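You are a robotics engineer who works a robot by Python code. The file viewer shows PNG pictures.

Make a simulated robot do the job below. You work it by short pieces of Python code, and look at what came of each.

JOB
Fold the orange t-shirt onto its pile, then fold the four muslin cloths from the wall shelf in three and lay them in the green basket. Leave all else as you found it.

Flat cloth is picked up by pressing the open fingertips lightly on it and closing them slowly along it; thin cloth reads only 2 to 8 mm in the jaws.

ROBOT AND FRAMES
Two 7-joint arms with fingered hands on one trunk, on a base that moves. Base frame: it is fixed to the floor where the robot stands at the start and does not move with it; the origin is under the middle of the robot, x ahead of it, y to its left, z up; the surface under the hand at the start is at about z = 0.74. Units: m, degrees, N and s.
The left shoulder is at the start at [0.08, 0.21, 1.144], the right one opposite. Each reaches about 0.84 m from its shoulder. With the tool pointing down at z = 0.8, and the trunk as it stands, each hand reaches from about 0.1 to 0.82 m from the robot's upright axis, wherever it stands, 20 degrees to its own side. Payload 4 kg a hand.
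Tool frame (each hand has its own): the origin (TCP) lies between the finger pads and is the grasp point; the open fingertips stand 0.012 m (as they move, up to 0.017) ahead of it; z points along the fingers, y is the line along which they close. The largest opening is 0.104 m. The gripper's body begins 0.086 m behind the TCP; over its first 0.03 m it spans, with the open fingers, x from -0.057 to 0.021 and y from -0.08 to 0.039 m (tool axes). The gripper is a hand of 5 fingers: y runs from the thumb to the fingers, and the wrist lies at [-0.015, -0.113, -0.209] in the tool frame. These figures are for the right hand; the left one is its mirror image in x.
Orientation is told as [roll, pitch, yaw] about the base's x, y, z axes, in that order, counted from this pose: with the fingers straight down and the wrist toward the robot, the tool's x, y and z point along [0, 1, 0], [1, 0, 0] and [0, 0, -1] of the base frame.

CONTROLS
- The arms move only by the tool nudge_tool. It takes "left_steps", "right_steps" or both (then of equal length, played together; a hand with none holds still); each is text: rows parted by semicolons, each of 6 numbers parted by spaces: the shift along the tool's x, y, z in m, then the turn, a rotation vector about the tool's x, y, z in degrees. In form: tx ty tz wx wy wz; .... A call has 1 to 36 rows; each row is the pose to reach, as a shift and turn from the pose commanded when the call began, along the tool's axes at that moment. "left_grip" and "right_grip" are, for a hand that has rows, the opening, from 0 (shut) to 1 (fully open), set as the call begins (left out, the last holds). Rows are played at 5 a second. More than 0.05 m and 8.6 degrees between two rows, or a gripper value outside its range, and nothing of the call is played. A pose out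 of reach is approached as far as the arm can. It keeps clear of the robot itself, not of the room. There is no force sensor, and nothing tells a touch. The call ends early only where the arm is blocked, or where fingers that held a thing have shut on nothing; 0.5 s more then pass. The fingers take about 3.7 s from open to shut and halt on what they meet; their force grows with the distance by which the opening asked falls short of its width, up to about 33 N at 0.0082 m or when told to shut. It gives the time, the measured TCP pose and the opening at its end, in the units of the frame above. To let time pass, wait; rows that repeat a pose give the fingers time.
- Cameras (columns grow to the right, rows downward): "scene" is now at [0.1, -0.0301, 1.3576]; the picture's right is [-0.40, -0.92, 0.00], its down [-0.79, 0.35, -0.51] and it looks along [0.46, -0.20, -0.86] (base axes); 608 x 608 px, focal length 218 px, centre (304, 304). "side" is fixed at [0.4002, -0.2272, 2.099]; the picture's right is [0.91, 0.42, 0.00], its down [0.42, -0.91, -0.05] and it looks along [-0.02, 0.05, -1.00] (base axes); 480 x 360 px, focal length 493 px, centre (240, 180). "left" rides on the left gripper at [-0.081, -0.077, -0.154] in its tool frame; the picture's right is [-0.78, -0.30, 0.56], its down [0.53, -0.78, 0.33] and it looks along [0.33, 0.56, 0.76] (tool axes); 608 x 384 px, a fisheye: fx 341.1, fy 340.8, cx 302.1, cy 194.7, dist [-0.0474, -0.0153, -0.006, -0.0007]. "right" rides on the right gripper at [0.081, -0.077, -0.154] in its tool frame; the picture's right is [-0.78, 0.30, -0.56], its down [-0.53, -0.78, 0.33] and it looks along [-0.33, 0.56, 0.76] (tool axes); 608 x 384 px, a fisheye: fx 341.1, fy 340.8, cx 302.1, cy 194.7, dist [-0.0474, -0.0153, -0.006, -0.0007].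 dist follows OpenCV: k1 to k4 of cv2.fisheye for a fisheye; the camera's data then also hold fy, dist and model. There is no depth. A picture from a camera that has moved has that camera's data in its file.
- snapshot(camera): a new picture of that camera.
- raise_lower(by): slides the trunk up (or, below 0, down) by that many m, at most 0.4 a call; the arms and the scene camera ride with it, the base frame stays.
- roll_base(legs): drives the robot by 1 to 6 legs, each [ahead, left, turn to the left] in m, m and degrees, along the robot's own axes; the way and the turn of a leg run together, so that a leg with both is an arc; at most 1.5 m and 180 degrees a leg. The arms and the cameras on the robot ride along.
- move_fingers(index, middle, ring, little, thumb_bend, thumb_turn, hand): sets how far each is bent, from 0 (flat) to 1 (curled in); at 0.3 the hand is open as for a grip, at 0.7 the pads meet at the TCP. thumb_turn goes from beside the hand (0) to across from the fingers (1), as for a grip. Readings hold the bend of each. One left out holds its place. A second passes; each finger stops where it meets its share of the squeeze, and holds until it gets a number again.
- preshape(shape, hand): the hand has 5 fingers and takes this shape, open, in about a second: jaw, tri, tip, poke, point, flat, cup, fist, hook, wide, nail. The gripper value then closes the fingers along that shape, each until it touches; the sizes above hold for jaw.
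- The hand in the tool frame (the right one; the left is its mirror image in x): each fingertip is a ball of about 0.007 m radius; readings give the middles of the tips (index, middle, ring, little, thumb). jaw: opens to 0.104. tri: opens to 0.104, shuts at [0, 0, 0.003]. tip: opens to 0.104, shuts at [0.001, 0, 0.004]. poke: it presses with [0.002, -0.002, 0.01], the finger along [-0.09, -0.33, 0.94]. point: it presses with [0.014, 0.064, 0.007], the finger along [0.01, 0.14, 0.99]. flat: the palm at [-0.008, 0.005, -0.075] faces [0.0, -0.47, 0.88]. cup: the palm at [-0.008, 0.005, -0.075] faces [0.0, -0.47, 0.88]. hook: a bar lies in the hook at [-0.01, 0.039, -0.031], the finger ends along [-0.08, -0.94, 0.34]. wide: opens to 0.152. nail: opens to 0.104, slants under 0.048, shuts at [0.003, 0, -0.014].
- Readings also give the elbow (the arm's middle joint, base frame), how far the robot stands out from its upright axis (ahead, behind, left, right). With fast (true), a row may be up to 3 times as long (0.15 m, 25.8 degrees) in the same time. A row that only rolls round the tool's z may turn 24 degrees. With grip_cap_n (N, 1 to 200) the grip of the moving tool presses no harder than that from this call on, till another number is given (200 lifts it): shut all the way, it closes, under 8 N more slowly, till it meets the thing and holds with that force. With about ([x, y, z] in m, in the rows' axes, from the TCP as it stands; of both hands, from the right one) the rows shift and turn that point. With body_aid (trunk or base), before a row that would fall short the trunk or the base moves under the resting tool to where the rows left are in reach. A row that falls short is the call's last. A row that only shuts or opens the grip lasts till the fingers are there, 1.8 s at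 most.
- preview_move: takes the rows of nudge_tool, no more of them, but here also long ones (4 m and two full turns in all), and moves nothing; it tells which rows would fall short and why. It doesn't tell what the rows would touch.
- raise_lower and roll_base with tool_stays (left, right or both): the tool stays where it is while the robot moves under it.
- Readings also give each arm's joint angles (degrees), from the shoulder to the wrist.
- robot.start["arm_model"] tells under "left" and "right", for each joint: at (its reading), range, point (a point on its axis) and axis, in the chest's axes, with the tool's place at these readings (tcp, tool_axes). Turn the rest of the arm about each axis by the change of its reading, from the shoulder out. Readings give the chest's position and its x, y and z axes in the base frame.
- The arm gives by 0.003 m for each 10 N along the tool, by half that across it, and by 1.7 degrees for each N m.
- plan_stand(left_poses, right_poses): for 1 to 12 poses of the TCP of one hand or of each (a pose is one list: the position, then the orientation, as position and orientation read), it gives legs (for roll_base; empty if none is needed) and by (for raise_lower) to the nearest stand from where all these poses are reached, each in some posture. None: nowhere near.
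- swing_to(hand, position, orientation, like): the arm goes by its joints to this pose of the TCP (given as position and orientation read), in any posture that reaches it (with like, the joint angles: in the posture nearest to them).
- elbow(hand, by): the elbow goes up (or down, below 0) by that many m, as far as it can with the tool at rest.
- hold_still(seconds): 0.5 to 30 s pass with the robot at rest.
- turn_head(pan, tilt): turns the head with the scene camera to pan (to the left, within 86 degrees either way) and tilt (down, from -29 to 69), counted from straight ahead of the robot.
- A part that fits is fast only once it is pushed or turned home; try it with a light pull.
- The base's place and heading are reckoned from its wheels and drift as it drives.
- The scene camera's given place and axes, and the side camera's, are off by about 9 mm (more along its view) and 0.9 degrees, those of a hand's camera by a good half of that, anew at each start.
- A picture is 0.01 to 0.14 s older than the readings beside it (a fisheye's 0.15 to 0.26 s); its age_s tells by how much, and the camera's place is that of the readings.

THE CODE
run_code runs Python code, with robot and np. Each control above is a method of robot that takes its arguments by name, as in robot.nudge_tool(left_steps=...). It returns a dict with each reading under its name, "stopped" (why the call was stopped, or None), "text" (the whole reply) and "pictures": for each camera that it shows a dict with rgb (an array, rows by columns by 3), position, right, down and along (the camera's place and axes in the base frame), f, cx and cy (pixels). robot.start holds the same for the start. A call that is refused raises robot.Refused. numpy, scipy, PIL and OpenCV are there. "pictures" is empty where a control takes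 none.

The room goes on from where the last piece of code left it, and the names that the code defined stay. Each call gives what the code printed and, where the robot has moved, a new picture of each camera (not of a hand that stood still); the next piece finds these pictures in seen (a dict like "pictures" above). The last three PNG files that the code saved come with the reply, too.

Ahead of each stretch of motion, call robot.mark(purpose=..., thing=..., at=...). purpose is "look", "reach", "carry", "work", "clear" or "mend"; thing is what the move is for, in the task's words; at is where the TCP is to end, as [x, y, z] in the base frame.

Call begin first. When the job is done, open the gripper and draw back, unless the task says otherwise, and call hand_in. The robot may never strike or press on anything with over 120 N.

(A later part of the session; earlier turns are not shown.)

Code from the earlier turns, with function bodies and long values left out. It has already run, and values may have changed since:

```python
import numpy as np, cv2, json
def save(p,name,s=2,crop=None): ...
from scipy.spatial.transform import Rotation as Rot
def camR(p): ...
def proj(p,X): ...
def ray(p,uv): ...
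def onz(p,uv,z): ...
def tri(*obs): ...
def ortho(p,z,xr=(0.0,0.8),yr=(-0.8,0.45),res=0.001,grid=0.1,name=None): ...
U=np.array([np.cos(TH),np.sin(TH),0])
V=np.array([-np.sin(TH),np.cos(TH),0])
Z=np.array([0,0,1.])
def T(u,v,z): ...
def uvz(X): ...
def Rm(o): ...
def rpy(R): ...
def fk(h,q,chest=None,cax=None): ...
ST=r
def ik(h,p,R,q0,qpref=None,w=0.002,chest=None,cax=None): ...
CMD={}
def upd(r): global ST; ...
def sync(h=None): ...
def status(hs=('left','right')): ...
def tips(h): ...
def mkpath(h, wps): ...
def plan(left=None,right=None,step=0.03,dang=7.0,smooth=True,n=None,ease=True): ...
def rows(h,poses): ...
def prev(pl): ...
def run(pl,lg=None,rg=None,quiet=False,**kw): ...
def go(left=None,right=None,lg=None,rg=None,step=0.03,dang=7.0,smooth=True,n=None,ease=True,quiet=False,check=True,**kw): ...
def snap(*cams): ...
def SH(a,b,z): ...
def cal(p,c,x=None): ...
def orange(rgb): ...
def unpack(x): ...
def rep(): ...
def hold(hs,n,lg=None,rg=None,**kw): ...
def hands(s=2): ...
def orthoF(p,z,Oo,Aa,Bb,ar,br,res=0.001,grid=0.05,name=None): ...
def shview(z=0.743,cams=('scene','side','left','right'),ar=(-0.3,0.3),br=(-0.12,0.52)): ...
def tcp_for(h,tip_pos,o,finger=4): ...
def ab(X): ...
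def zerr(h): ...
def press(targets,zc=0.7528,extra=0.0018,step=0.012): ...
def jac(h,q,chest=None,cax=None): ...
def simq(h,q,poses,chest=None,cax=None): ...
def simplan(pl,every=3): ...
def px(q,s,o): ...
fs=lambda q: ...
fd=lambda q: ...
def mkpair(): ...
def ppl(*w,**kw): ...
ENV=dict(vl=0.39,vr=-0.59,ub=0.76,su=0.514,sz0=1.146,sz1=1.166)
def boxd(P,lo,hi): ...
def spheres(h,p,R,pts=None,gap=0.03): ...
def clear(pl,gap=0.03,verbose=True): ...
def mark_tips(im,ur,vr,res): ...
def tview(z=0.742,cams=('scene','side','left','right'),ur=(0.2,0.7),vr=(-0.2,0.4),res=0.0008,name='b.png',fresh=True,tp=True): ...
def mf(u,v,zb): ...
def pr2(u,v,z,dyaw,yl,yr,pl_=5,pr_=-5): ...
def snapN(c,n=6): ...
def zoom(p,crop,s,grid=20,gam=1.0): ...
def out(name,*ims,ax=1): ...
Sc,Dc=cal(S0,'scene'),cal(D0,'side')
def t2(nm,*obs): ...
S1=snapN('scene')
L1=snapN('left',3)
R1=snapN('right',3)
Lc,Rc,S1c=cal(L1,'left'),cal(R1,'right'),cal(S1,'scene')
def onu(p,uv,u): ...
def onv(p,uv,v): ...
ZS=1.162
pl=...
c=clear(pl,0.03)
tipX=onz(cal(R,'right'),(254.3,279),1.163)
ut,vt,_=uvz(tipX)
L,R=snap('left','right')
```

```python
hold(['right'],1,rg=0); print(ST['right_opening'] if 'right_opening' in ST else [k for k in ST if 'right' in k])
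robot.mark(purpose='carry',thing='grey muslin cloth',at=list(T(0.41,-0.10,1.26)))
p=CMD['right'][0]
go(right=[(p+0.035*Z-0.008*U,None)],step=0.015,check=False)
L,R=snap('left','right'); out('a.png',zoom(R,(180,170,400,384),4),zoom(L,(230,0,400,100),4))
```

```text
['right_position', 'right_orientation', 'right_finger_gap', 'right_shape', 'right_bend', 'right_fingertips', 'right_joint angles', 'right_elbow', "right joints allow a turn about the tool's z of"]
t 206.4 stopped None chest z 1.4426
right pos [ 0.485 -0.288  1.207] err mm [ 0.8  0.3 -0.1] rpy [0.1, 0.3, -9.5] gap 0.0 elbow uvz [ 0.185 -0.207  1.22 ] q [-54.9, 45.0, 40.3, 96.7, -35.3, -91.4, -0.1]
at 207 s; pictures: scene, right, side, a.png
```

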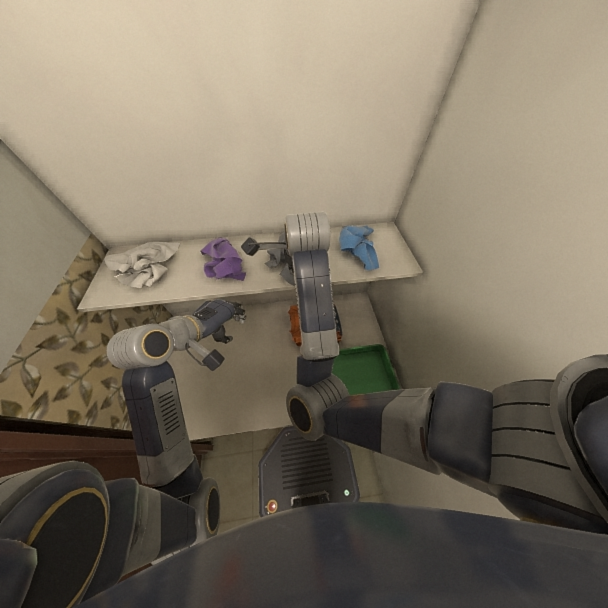

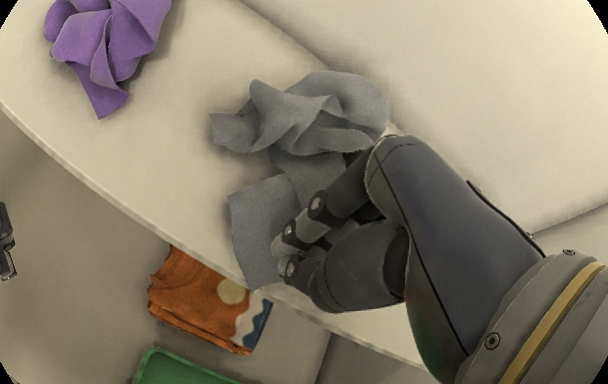

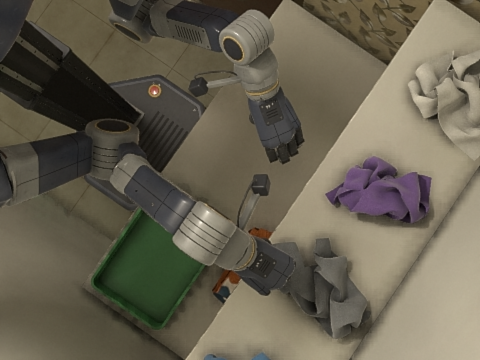

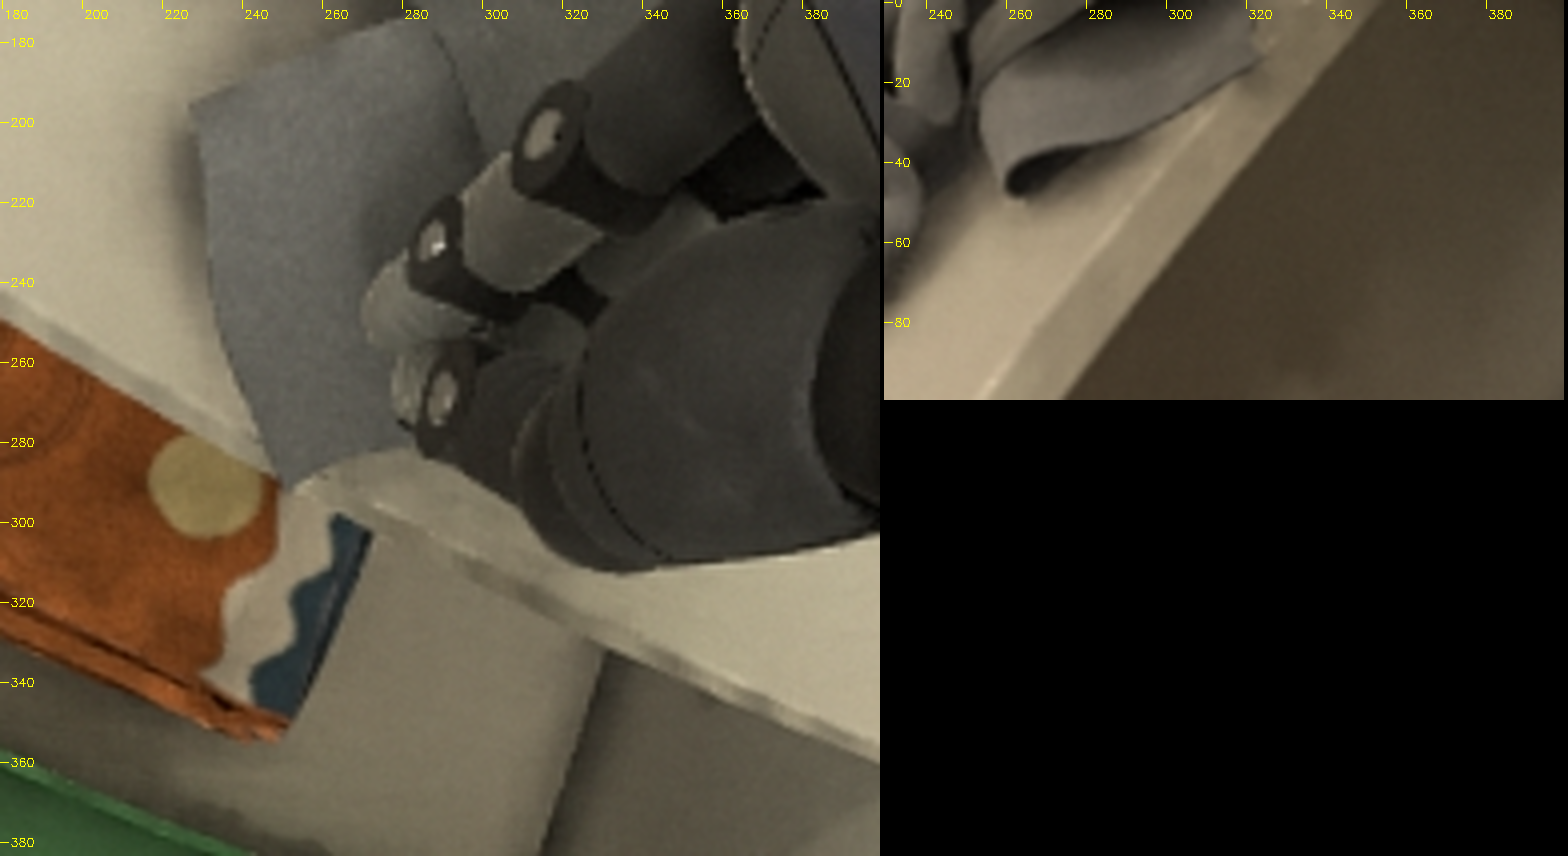

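```python
Rc2,Lc2=cal(R,'right'),cal(L,'left')
t2('tip',(Rc2,(251,292)),(Lc2,(323.6,14.5)))
t2('flapL',(Rc2,(227,196)),(Lc2,(261,47)))
tview(1.167,cams=('right','left'),ur=(0.48,0.64),vr=(-0.30,-0.12),res=0.0003)
```

```text
tip [ 0.506 -0.204  1.165] [0.6 0.6]
flapL [ 0.554 -0.161  1.171] [1.1 1.1]
at 207 s; pictures: b.png
```

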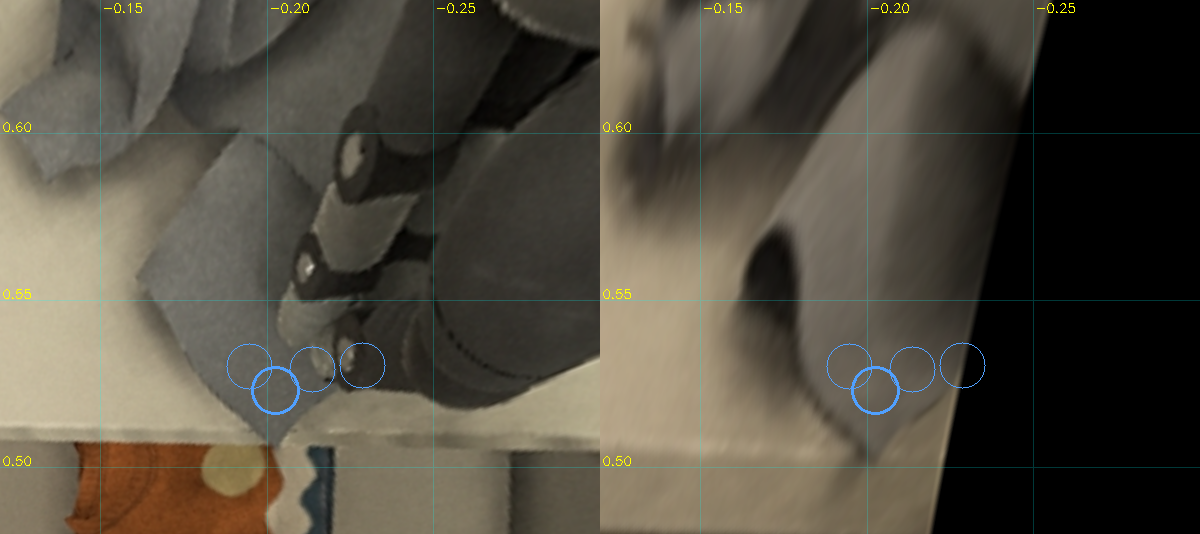

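```python
def Rt(roll=0,pitch=0,yaw=0):
    # orientation counted in the table frame (0,0,0 = fingers down, square to the table)
    return Rot.from_euler('z',-9.7,degrees=True).as_matrix()@Rm((roll,pitch,yaw))
robot.mark(purpose='mend',thing='grey muslin cloth',at=list(T(0.539,-0.203,1.175)))
go(right=[(T(0.535,-0.203,1.200),Rt(0,-1.5,0)),(T(0.5385,-0.203,1.192),Rt(0,-2,0))],rg=0.23,n=5,check=False)
print(uvz(tips('right')).round(4))
press({'right':T(0.5385,-0.203,0)},zc=ZS+0.0127,extra=0.0022)
status(['right']); print(uvz(tips('right')).round(4), zerr('right'))
L,R=snap('left','right'); out('a.png',zoom(R,(180,170,400,384),4),zoom(L,(230,0,400,100),4))
```

```text
t 208.0 stopped None chest z 1.4426
right pos [ 0.497 -0.291  1.192] err mm [ 0.2  0.  -0.5] rpy [0.0, -1.6, -9.5] gap 0.0232 elbow uvz [ 0.181 -0.215  1.212] q [-54.5, 42.7, 40.8, 95.0, -33.7, -86.5, 1.1]
[[ 0.557 -0.197  1.188]
 [ 0.558 -0.214  1.188]
 [ 0.558 -0.231  1.191]
 [ 0.56  -0.246  1.204]
 [ 0.519 -0.203  1.187]]
t 208.9 stopped None chest z 1.4432
right pos [ 0.497 -0.29   1.175] err mm [0.3 0.4 1.6] rpy [0.0, -1.7, -9.6] gap 0.0236 elbow uvz [ 0.172 -0.218  1.206] q [-55.9, 40.7, 42.8, 94.4, -33.0, -83.5, 2.0]
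[[ 0.557 -0.196  1.171]
 [ 0.558 -0.213  1.171]
 [ 0.558 -0.231  1.174]
 [ 0.56  -0.245  1.187]
 [ 0.519 -0.203  1.17 ]] 0.0016000000000002679
at 209 s; pictures: scene, right, side, a.png
```

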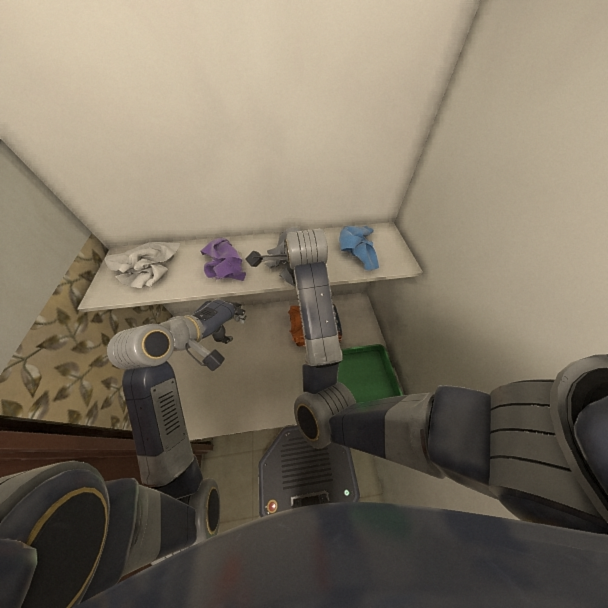

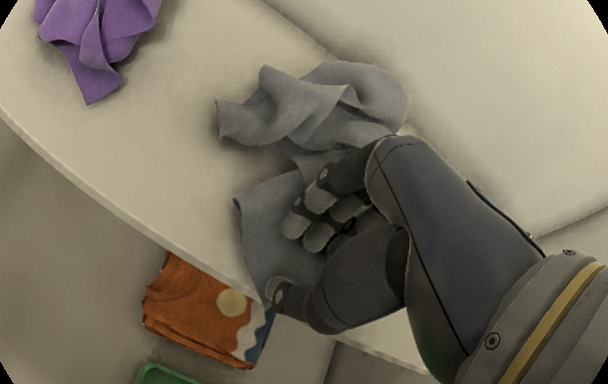

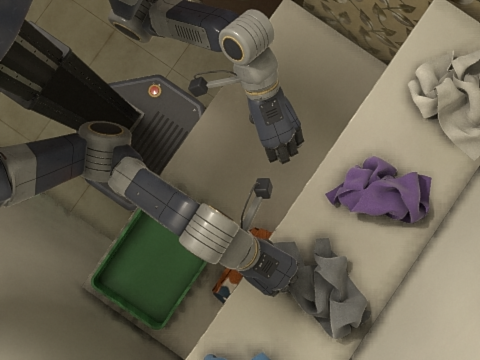

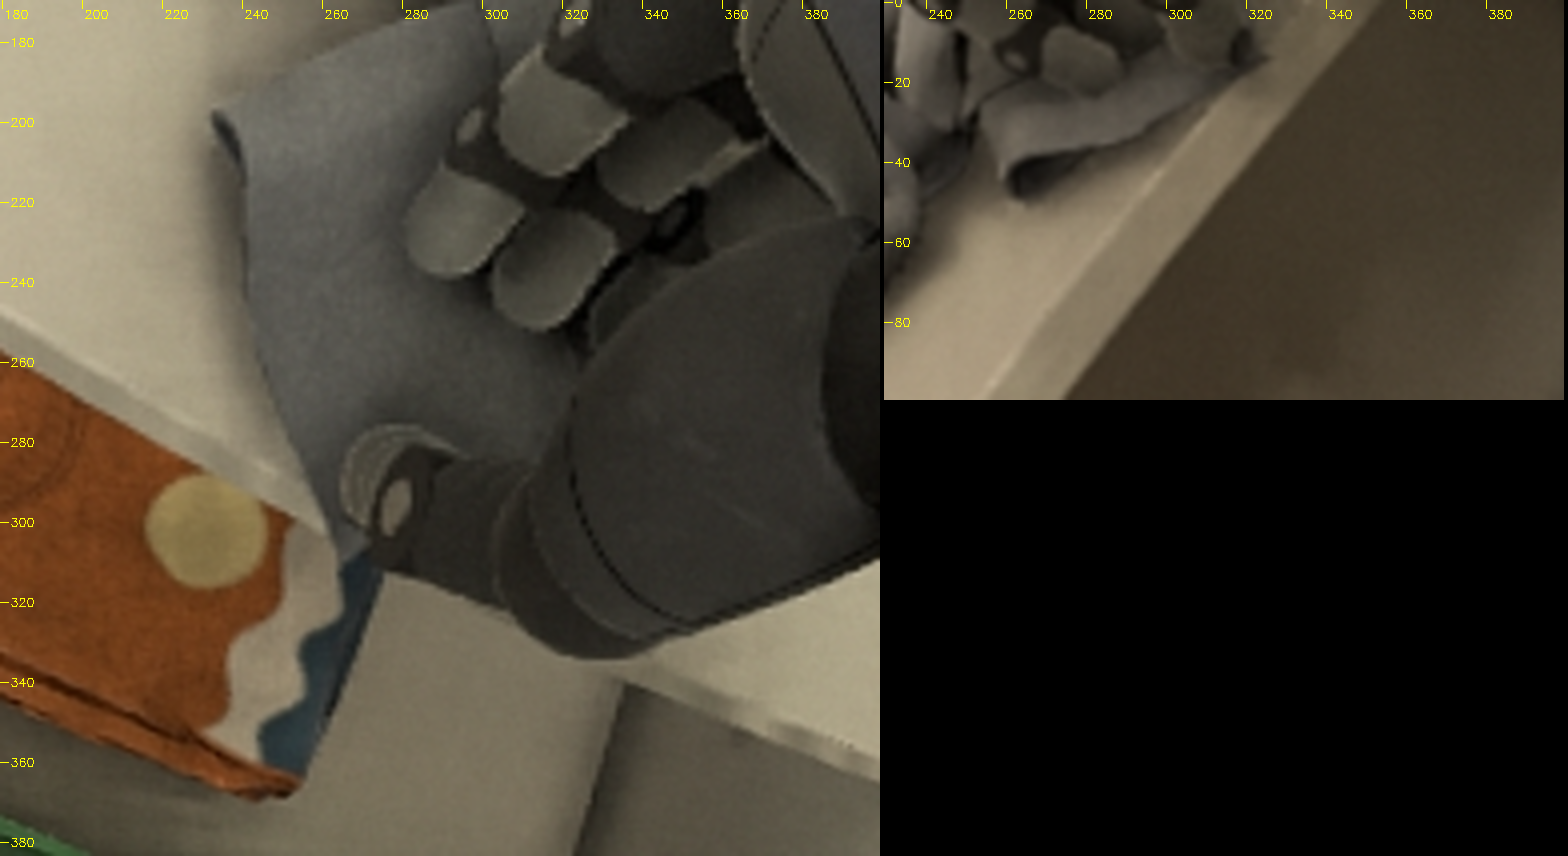

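```python
hold(['right'],1,rg=0); status(['right']); print(uvz(tips('right')).round(4))
L,R=snap('left','right'); out('a.png',zoom(R,(180,170,400,384),4),zoom(L,(230,0,400,100),4))
```

```text
t 210.9 stopped None chest z 1.4432
right pos [ 0.497 -0.291  1.174] err mm [0.3 0.  0.8] rpy [0.0, -1.8, -9.6] gap 0.0 elbow uvz [ 0.171 -0.219  1.206] q [-55.9, 40.5, 42.8, 94.4, -32.9, -83.4, 2.0]
[[ 0.541 -0.196  1.169]
 [ 0.538 -0.213  1.171]
 [ 0.538 -0.232  1.174]
 [ 0.541 -0.246  1.186]
 [ 0.54  -0.203  1.172]]
at 211 s; pictures: scene, right, side, a.png
```

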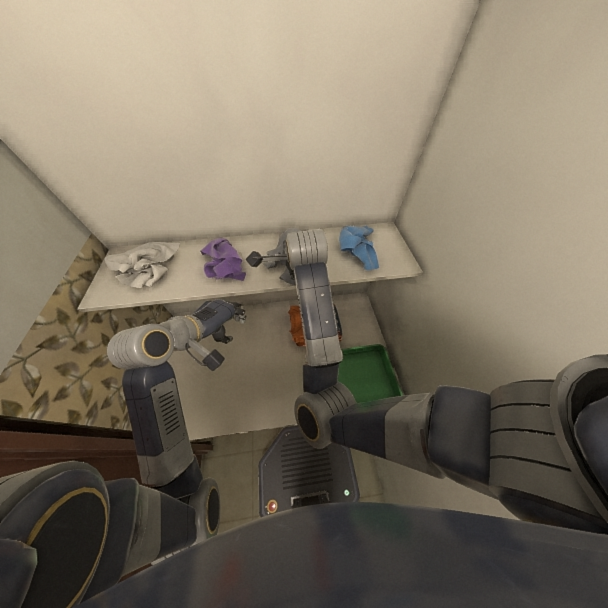

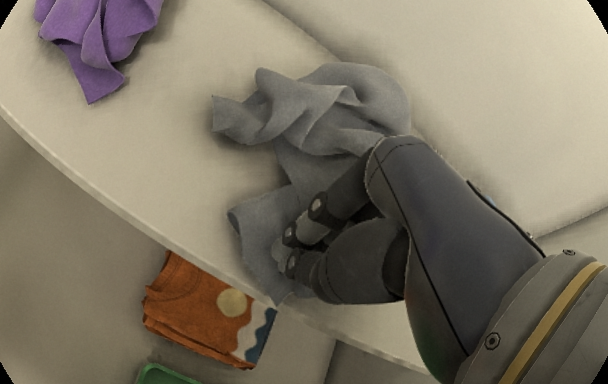

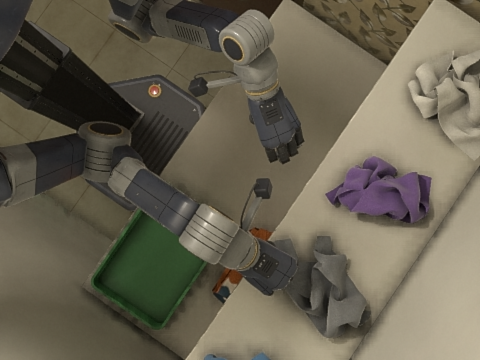

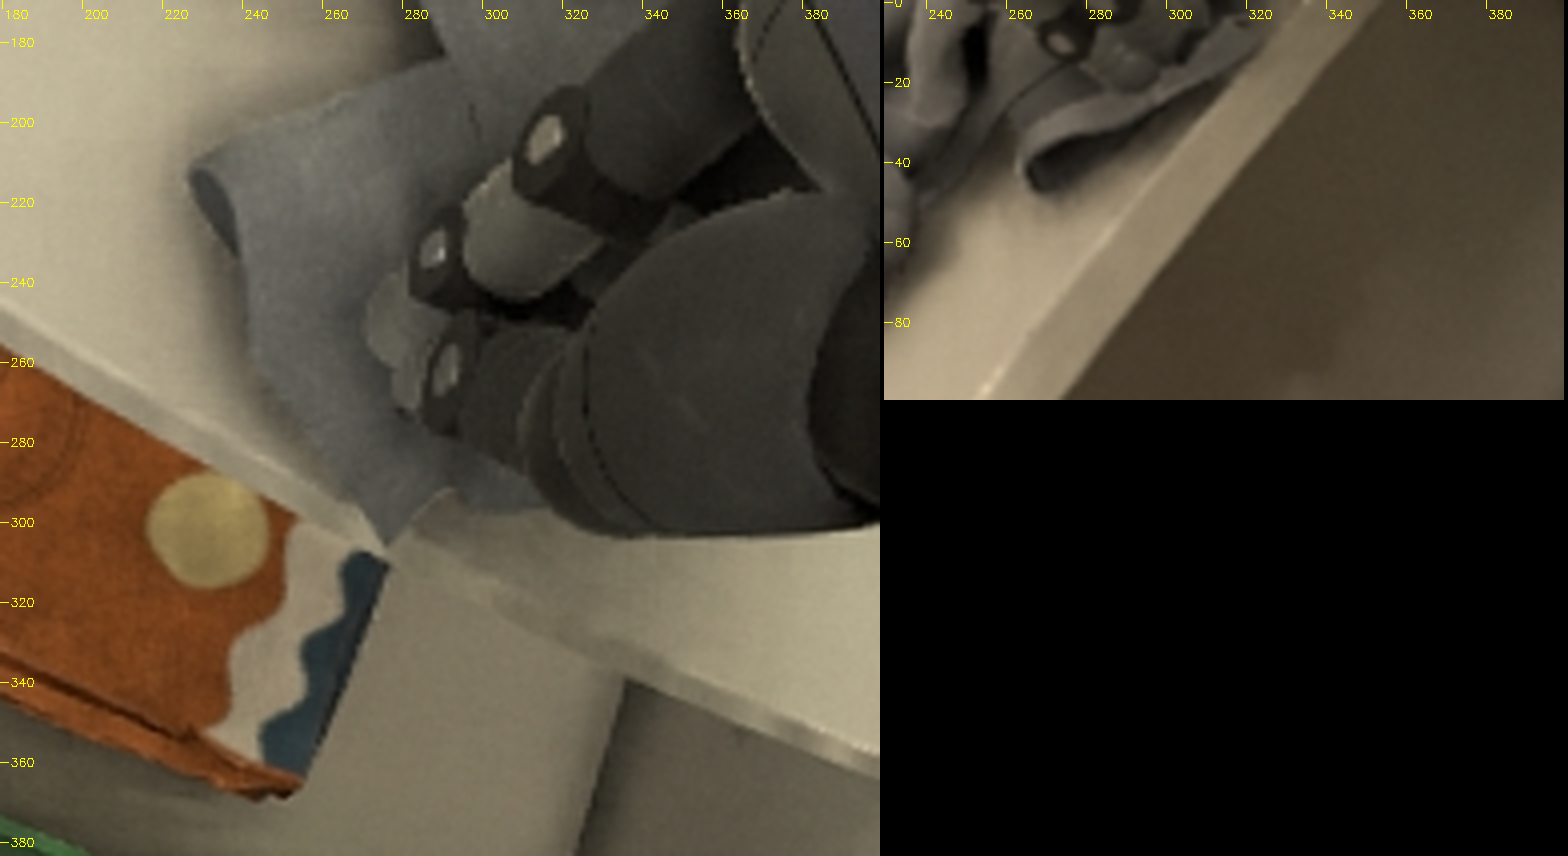

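```python
robot.mark(purpose='carry',thing='grey muslin cloth',at=list(T(0.41,-0.10,1.26)))
p=CMD['right'][0]
go(right=[(p+0.03*Z-0.004*U,None)],step=0.015,check=False); print(uvz(tips('right')).round(4))
L,R=snap('left','right'); out('a.png',zoom(R,(180,170,400,384),4),zoom(L,(230,0,400,100),4))
```

```text
t 212.0 stopped None chest z 1.4432
right pos [ 0.493 -0.29   1.203] err mm [0.2 0.4 0.3] rpy [0.0, -1.8, -9.6] gap 0.0 elbow uvz [ 0.182 -0.209  1.217] q [-55.2, 43.9, 40.9, 96.3, -34.8, -88.0, 0.3]
[[ 0.539 -0.196  1.199]
 [ 0.537 -0.214  1.2  ]
 [ 0.538 -0.23   1.203]
 [ 0.539 -0.245  1.215]
 [ 0.532 -0.204  1.2  ]]
at 212 s; pictures: scene, right, side, a.png
```

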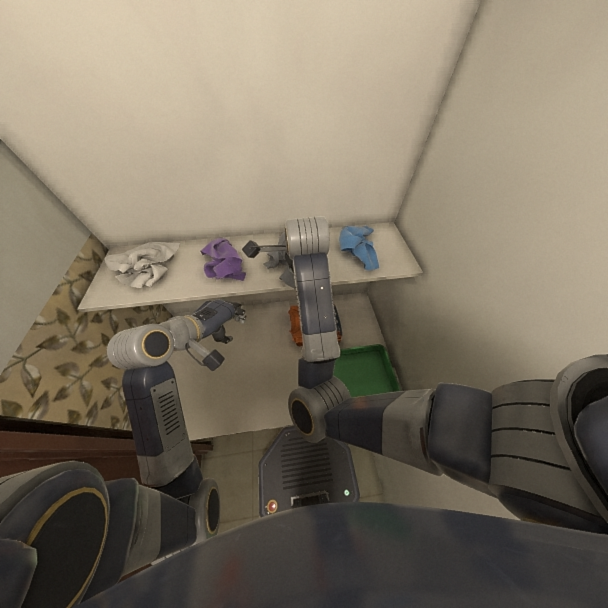

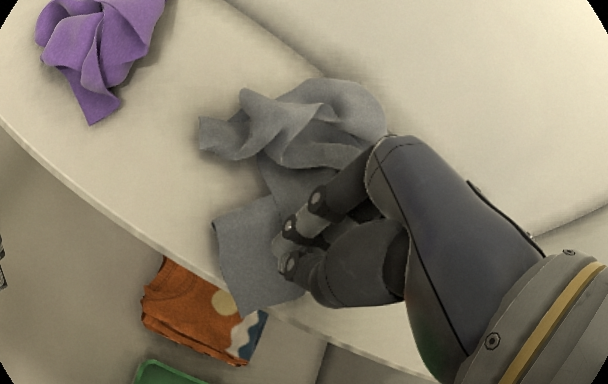

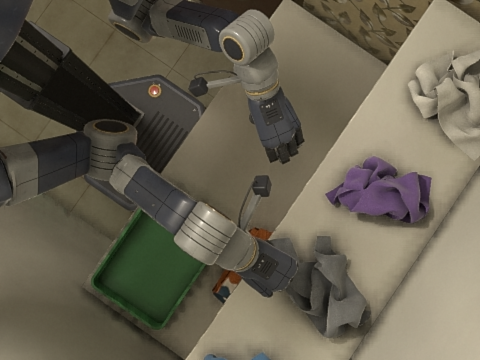

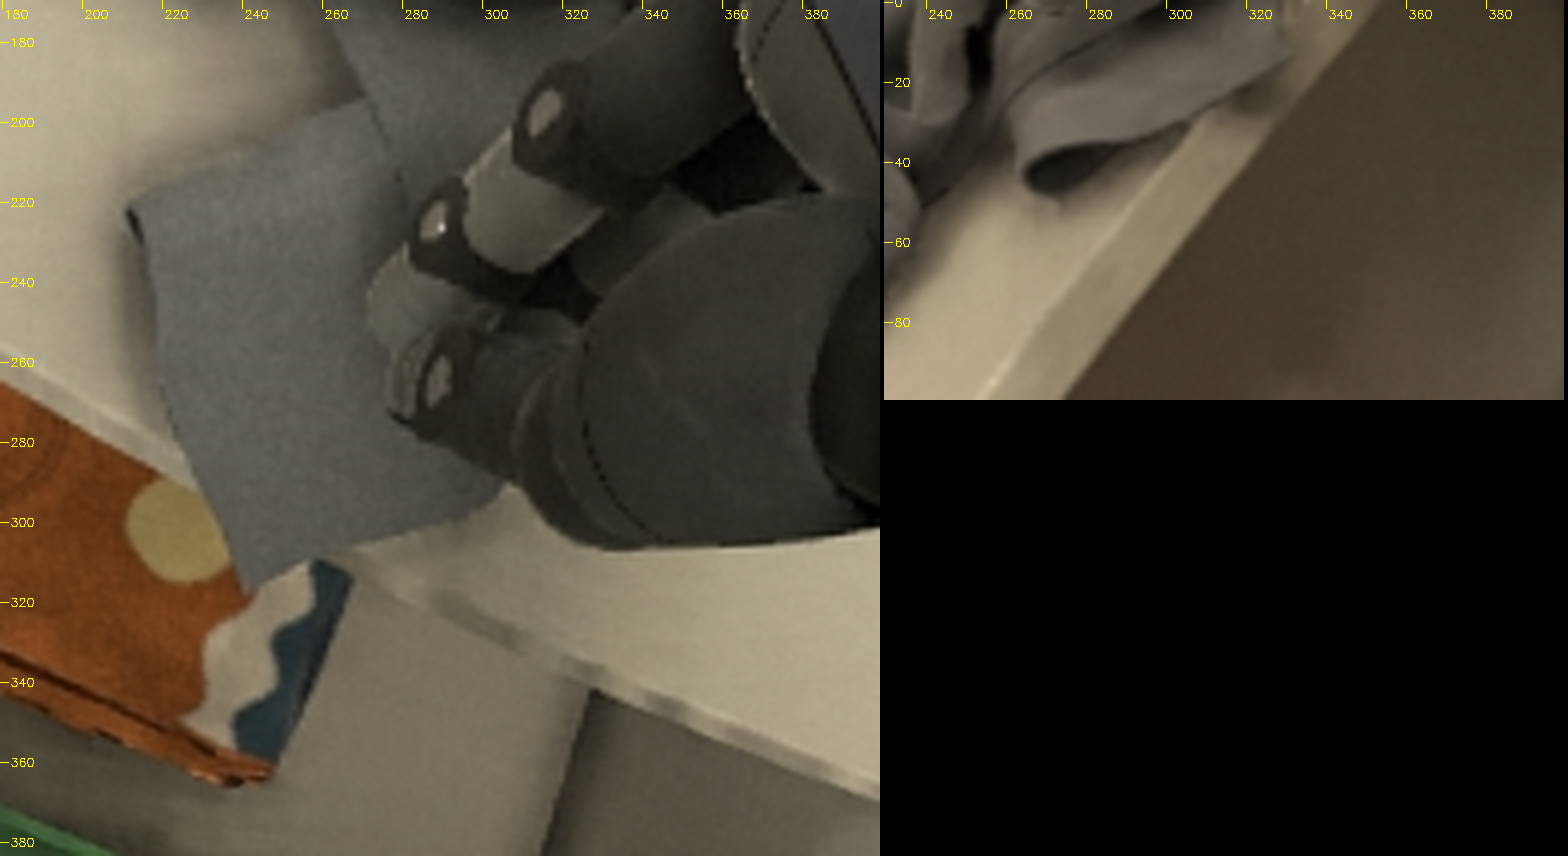

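```python
Rc2,Lc2=cal(R,'right'),cal(L,'left')
tipX=t2('tip',(Rc2,(241.5,318)),(Lc2,(331.5,13)))
t2('flapL',(Rc2,(211,221)),(Lc2,(264,44)))
tview(1.167,cams=('right','left'),ur=(0.47,0.63),vr=(-0.30,-0.12),res=0.0003)
Rh=Rt(0,-72,0)
pl=plan(right=[(T(0.475,-0.205,1.205),Rt(0,-30,0)),(T(0.452,-0.205,1.172),Rt(0,-60,0)),(T(0.475,-0.205,1.162),Rh),(T(0.515,-0.205,1.160),Rh)],step=0.03,dang=8)
clear(pl,0.04); prev(pl)
qs=simq('right',ST['right_joint angles'],pl['right'])
for q,(p,R_) in zip(qs,pl['right']): 
    print(q.round(0),'elbow',uvz(fk('right',q)[2][3]).round(3),'thumb',uvz(p+R_@[0,-0.028,0.003]).round(3),'fing',uvz(p+R_@[0,0.028,0.004]).round(3))
```

```text
tip [ 0.495 -0.203  1.166] [1.1 1.1]
flapL [ 0.538 -0.158  1.177] [1. 1.]
right end q [ -90.   -7.   46.   85. -119.  -52.  120.] joint margin 16 (j1,row 9)
{'shelf': (0.048, 'right', 'thumb', 11), 'self': (0.034, 'cam', 'cam', 5)}
preview 12 rows: every row is in reach
[-59.  38.  41. 103. -34. -84.   3.] elbow [ 0.158 -0.223  1.197] thumb [ 0.493 -0.204  1.197] fing [ 0.549 -0.204  1.203]
[-64.  31.  42. 109. -33. -80.   7.] elbow [ 0.13  -0.246  1.178] thumb [ 0.479 -0.204  1.195] fing [ 0.534 -0.204  1.207]
[-70.  22.  42. 114. -34. -74.  14.] elbow [ 0.102 -0.281  1.159] thumb [ 0.466 -0.205  1.193] fing [ 0.519 -0.205  1.211]
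[-75.  12.  41. 118. -37. -68.  25.] elbow [ 0.08  -0.328  1.147] thumb [ 0.455 -0.205  1.19 ] fing [ 0.506 -0.205  1.214]
[-80.   2.  40. 119. -45. -62.  39.] elbow [ 0.067 -0.38   1.143] thumb [ 0.449 -0.205  1.185] fing [ 0.495 -0.205  1.216]
[-84.  -7.  36. 117. -57. -58.  57.] elbow [ 0.063 -0.431  1.148] thumb [ 0.443 -0.205  1.175] fing [ 0.485 -0.205  1.212]
[-87. -14.  32. 113. -72. -58.  76.] elbow [ 0.064 -0.465  1.156] thumb [ 0.44  -0.205  1.161] fing [ 0.476 -0.205  1.203]
[-88. -17.  29. 106. -86. -60.  91.] elbow [ 0.066 -0.48   1.161] thumb [ 0.44  -0.205  1.149] fing [ 0.47  -0.205  1.196]
[-89. -17.  30.  99. -99. -61. 103.] elbow [ 0.068 -0.479  1.161] thumb [ 0.448 -0.205  1.14 ] fing [ 0.473 -0.205  1.191]
[ -91.  -14.   35.   91. -110.  -61.  114.] elbow [ 0.069 -0.465  1.156] thumb [ 0.468 -0.205  1.135] fing [ 0.487 -0.205  1.187]
[ -90.  -11.   40.   88. -114.  -57.  117.] elbow [ 0.068 -0.449  1.152] thumb [ 0.487 -0.205  1.133] fing [ 0.506 -0.205  1.186]
[ -90.   -7.   46.   85. -119.  -52.  120.] elbow [ 0.066 -0.428  1.147] thumb [ 0.509 -0.205  1.132] fing [ 0.527 -0.205  1.185]
at 212 s; pictures: scene, side, b.png
```

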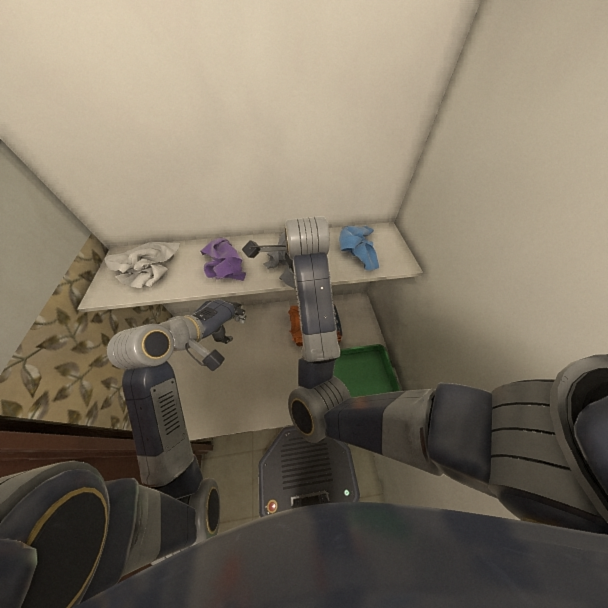

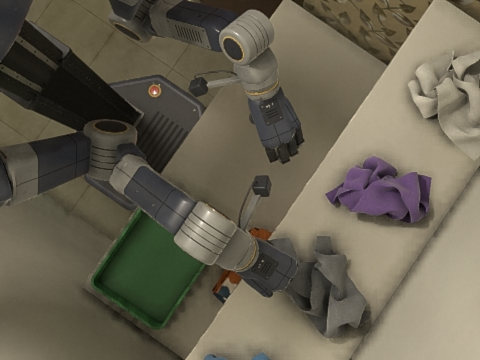

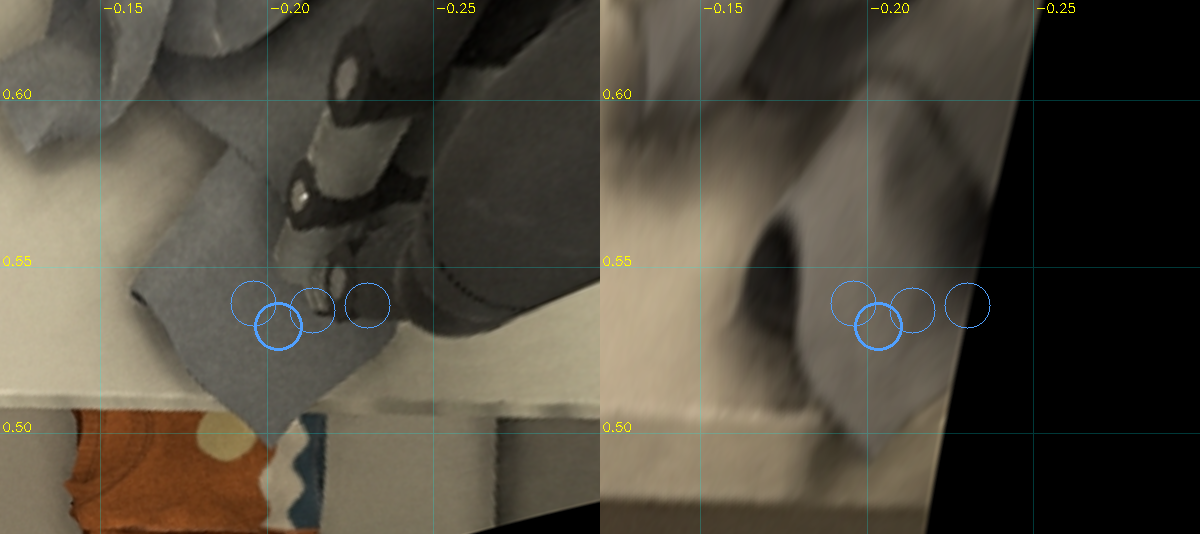

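```python
Rh=Rt(0,-66,0); off=Rh@np.array([0,0.0262,0.004])
P1=T(0.526,-0.203,1.182)-off; print(uvz(P1))
pl=plan(right=[(T(0.484,-0.203,1.204),Rt(0,-28,0)),(T(0.470,-0.203,1.176),Rt(0,-56,0)),(T(0.487,-0.203,1.161),Rh),(P1,Rh)],step=0.028,dang=8)
c=clear(pl,0.04); ok=prev(pl)
for (p,R_) in pl['right']: print('thumb',uvz(p+R_@[0,-0.026,0.003]).round(3),'fing',uvz(p+R_@[0,0.026,0.004]).round(3))
if ok:
    robot.mark(purpose='mend',thing='grey muslin cloth',at=list(P1))
    run(pl,rg=0.36); print(uvz(tips('right')).round(4))
    L,R=snap('left','right'); out('a.png',zoom(R,(180,150,400,384),4),zoom(L,(230,0,400,100),4))
```

```text
[ 0.512 -0.203  1.16 ]
right end q [ -86.   -8.   41.   91. -107.  -48.  109.] joint margin 20 (j1,row 9)
{'self': (0.036, 'cam', 'cam', 5)}
preview 11 rows: every row is in reach
thumb [ 0.496 -0.203  1.197] fing [ 0.548 -0.203  1.203]
thumb [ 0.483 -0.203  1.195] fing [ 0.534 -0.203  1.206]
thumb [ 0.472 -0.203  1.193] fing [ 0.521 -0.203  1.209]
thumb [ 0.464 -0.203  1.19 ] fing [ 0.511 -0.203  1.212]
thumb [ 0.46  -0.203  1.185] fing [ 0.503 -0.203  1.213]
thumb [ 0.457 -0.203  1.176] fing [ 0.497 -0.203  1.209]
thumb [ 0.456 -0.203  1.164] fing [ 0.491 -0.203  1.203]
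thumb [ 0.458 -0.203  1.153] fing [ 0.488 -0.203  1.195]
thumb [ 0.469 -0.203  1.141] fing [ 0.494 -0.203  1.186]
thumb [ 0.485 -0.203  1.135] fing [ 0.507 -0.203  1.183]
thumb [ 0.504 -0.203  1.135] fing [ 0.526 -0.203  1.182]
t 215.7 stopped None chest z 1.4428
right pos [ 0.471 -0.286  1.16 ] err mm [0.7 0.2 0.3] rpy [-0.2, -65.8, -9.3] gap 0.0355 elbow uvz [ 0.062 -0.433  1.148] q [-85.4, -7.7, 40.1, 91.2, -107.2, -47.8, 108.7]
[[ 0.526 -0.197  1.182]
 [ 0.527 -0.214  1.182]
 [ 0.523 -0.231  1.184]
 [ 0.513 -0.246  1.19 ]
 [ 0.504 -0.202  1.133]]
at 216 s; pictures: scene, right, side, a.png
```

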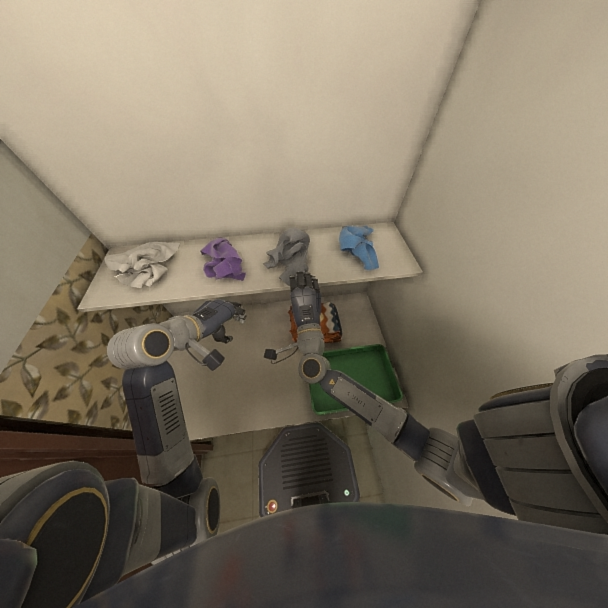

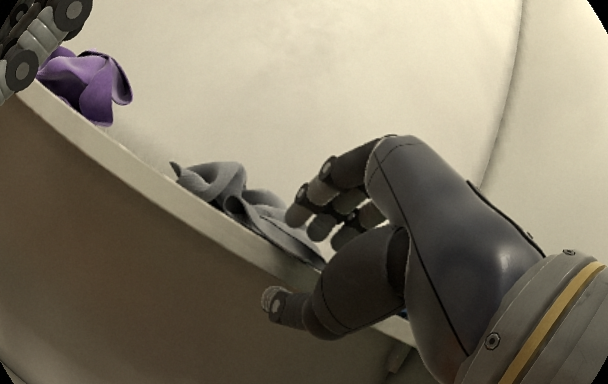

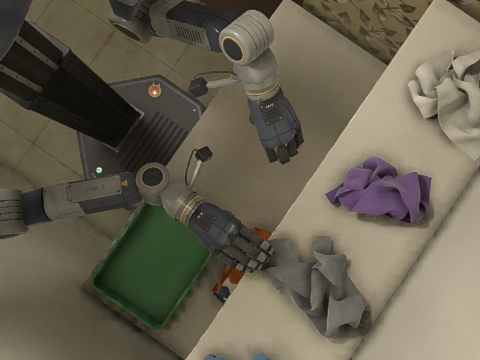

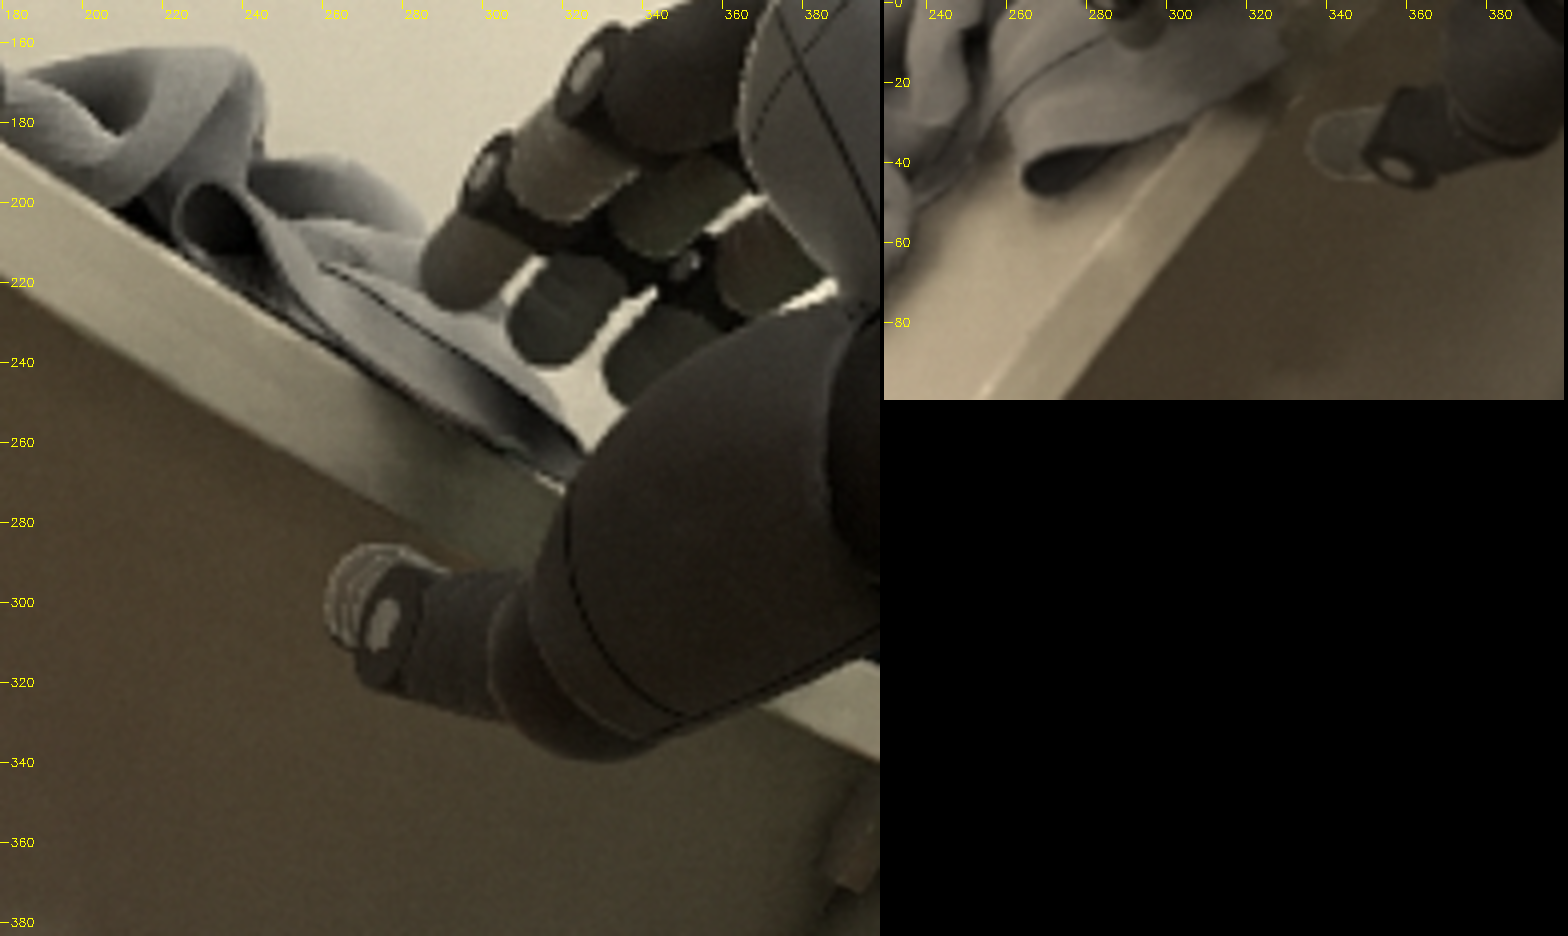

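```python
p=CMD['right'][0]
run({'right':[(p+0.002*U-0.007*Z,Rh),(p+0.003*U-0.013*Z,Rh),(p-0.001*U-0.0135*Z,Rh),(p-0.006*U-0.0135*Z,Rh),(p-0.011*U-0.0135*Z,Rh)]})
print(uvz(tips('right')).round(4))
L,R=snap('left','right'); out('a.png',zoom(R,(180,150,400,384),4),zoom(L,(230,0,400,100),4))
```

```text
t 217.1 stopped None chest z 1.4428
right pos [ 0.46  -0.284  1.147] err mm [0.8 0.2 0.6] rpy [-0.2, -65.8, -9.3] gap 0.0353 elbow uvz [ 0.063 -0.443  1.15 ] q [-86.0, -9.5, 37.6, 89.8, -107.4, -51.6, 110.8]
[[ 0.515 -0.197  1.169]
 [ 0.516 -0.214  1.168]
 [ 0.512 -0.231  1.171]
 [ 0.502 -0.246  1.177]
 [ 0.493 -0.203  1.12 ]]
at 217 s; pictures: scene, right, side, a.png
```

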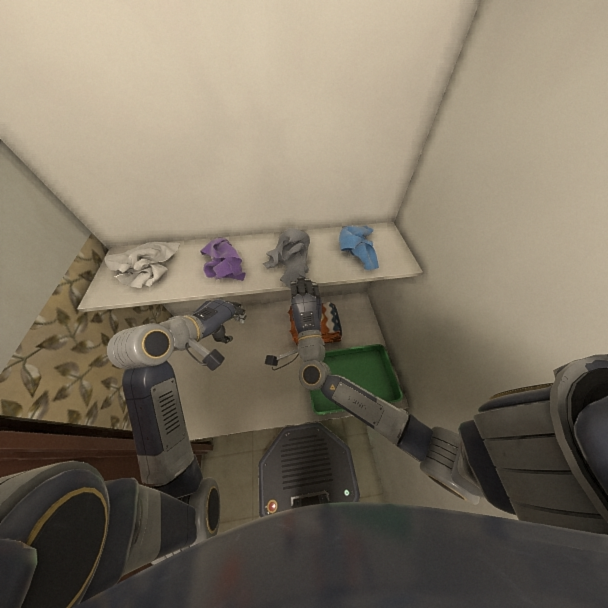

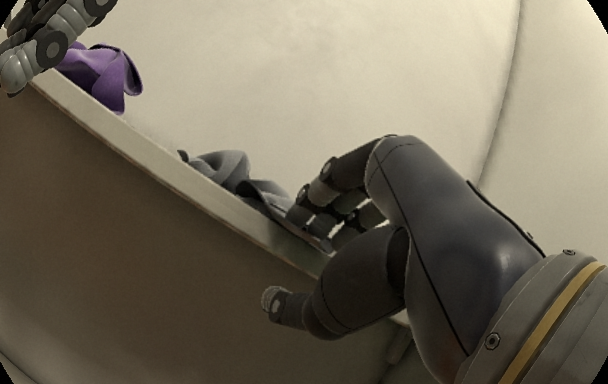

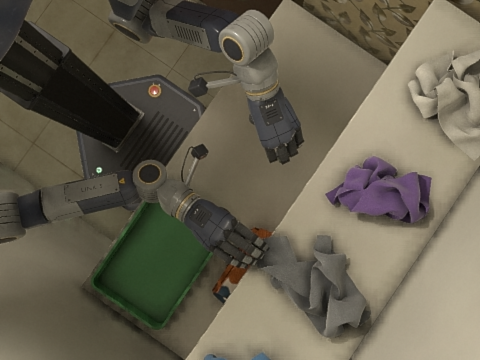

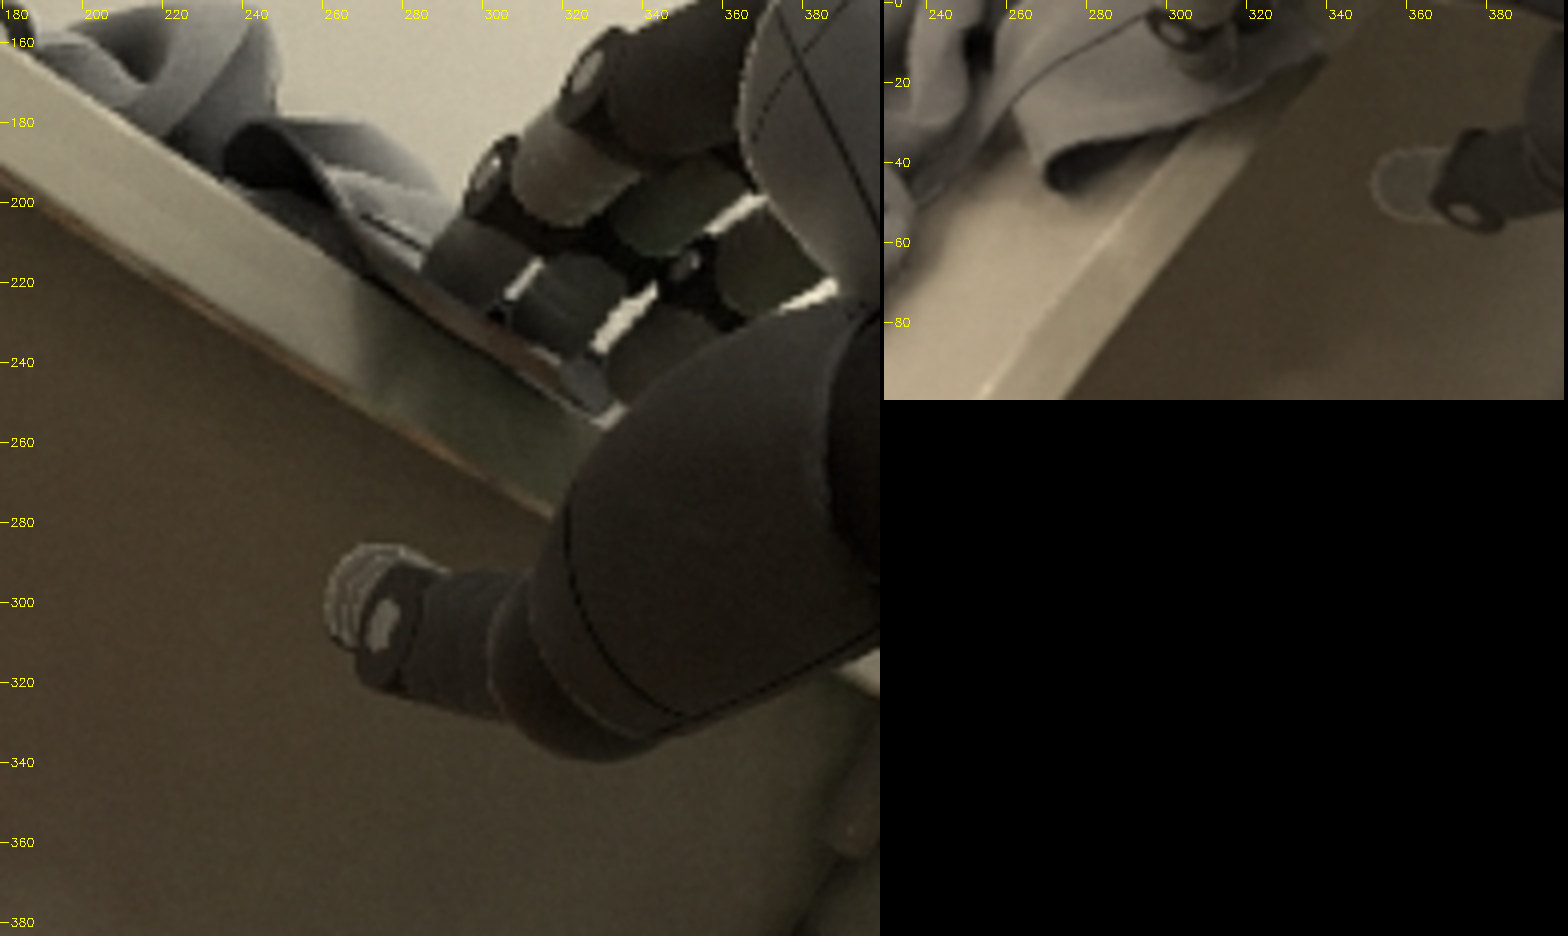

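```python
print(uvz(onv(cal(L,'left'),(340,14),-0.203)).round(4))
P2=T(0.4995,-0.203,1.1655); p=CMD['right'][0]
run({'right':[(p*0.6+P2*0.4,Rh),(p*0.25+P2*0.75,Rh),(P2,Rh),(P2,Rh),(P2,Rh),(P2,Rh),(P2,Rh)]},rg=0)
print(uvz(tips('right')).round(4))
L,R=snap('left','right'); out('a.png',zoom(R,(180,150,400,384),4),zoom(L,(230,0,400,100),4))
```

```text
[ 0.484 -0.203  1.165]
t 219.0 stopped None chest z 1.4428
right pos [ 0.459 -0.284  1.167] err mm [0.3 0.7 1. ] rpy [-0.2, -65.9, -9.3] gap 0.0 elbow uvz [ 0.062 -0.443  1.15 ] q [-85.2, -9.7, 36.9, 93.8, -104.6, -50.5, 106.3]
[[ 0.504 -0.196  1.166]
 [ 0.505 -0.215  1.168]
 [ 0.5   -0.23   1.167]
 [ 0.49  -0.244  1.173]
 [ 0.501 -0.205  1.162]]
at 219 s; pictures: scene, right, side, a.png
```

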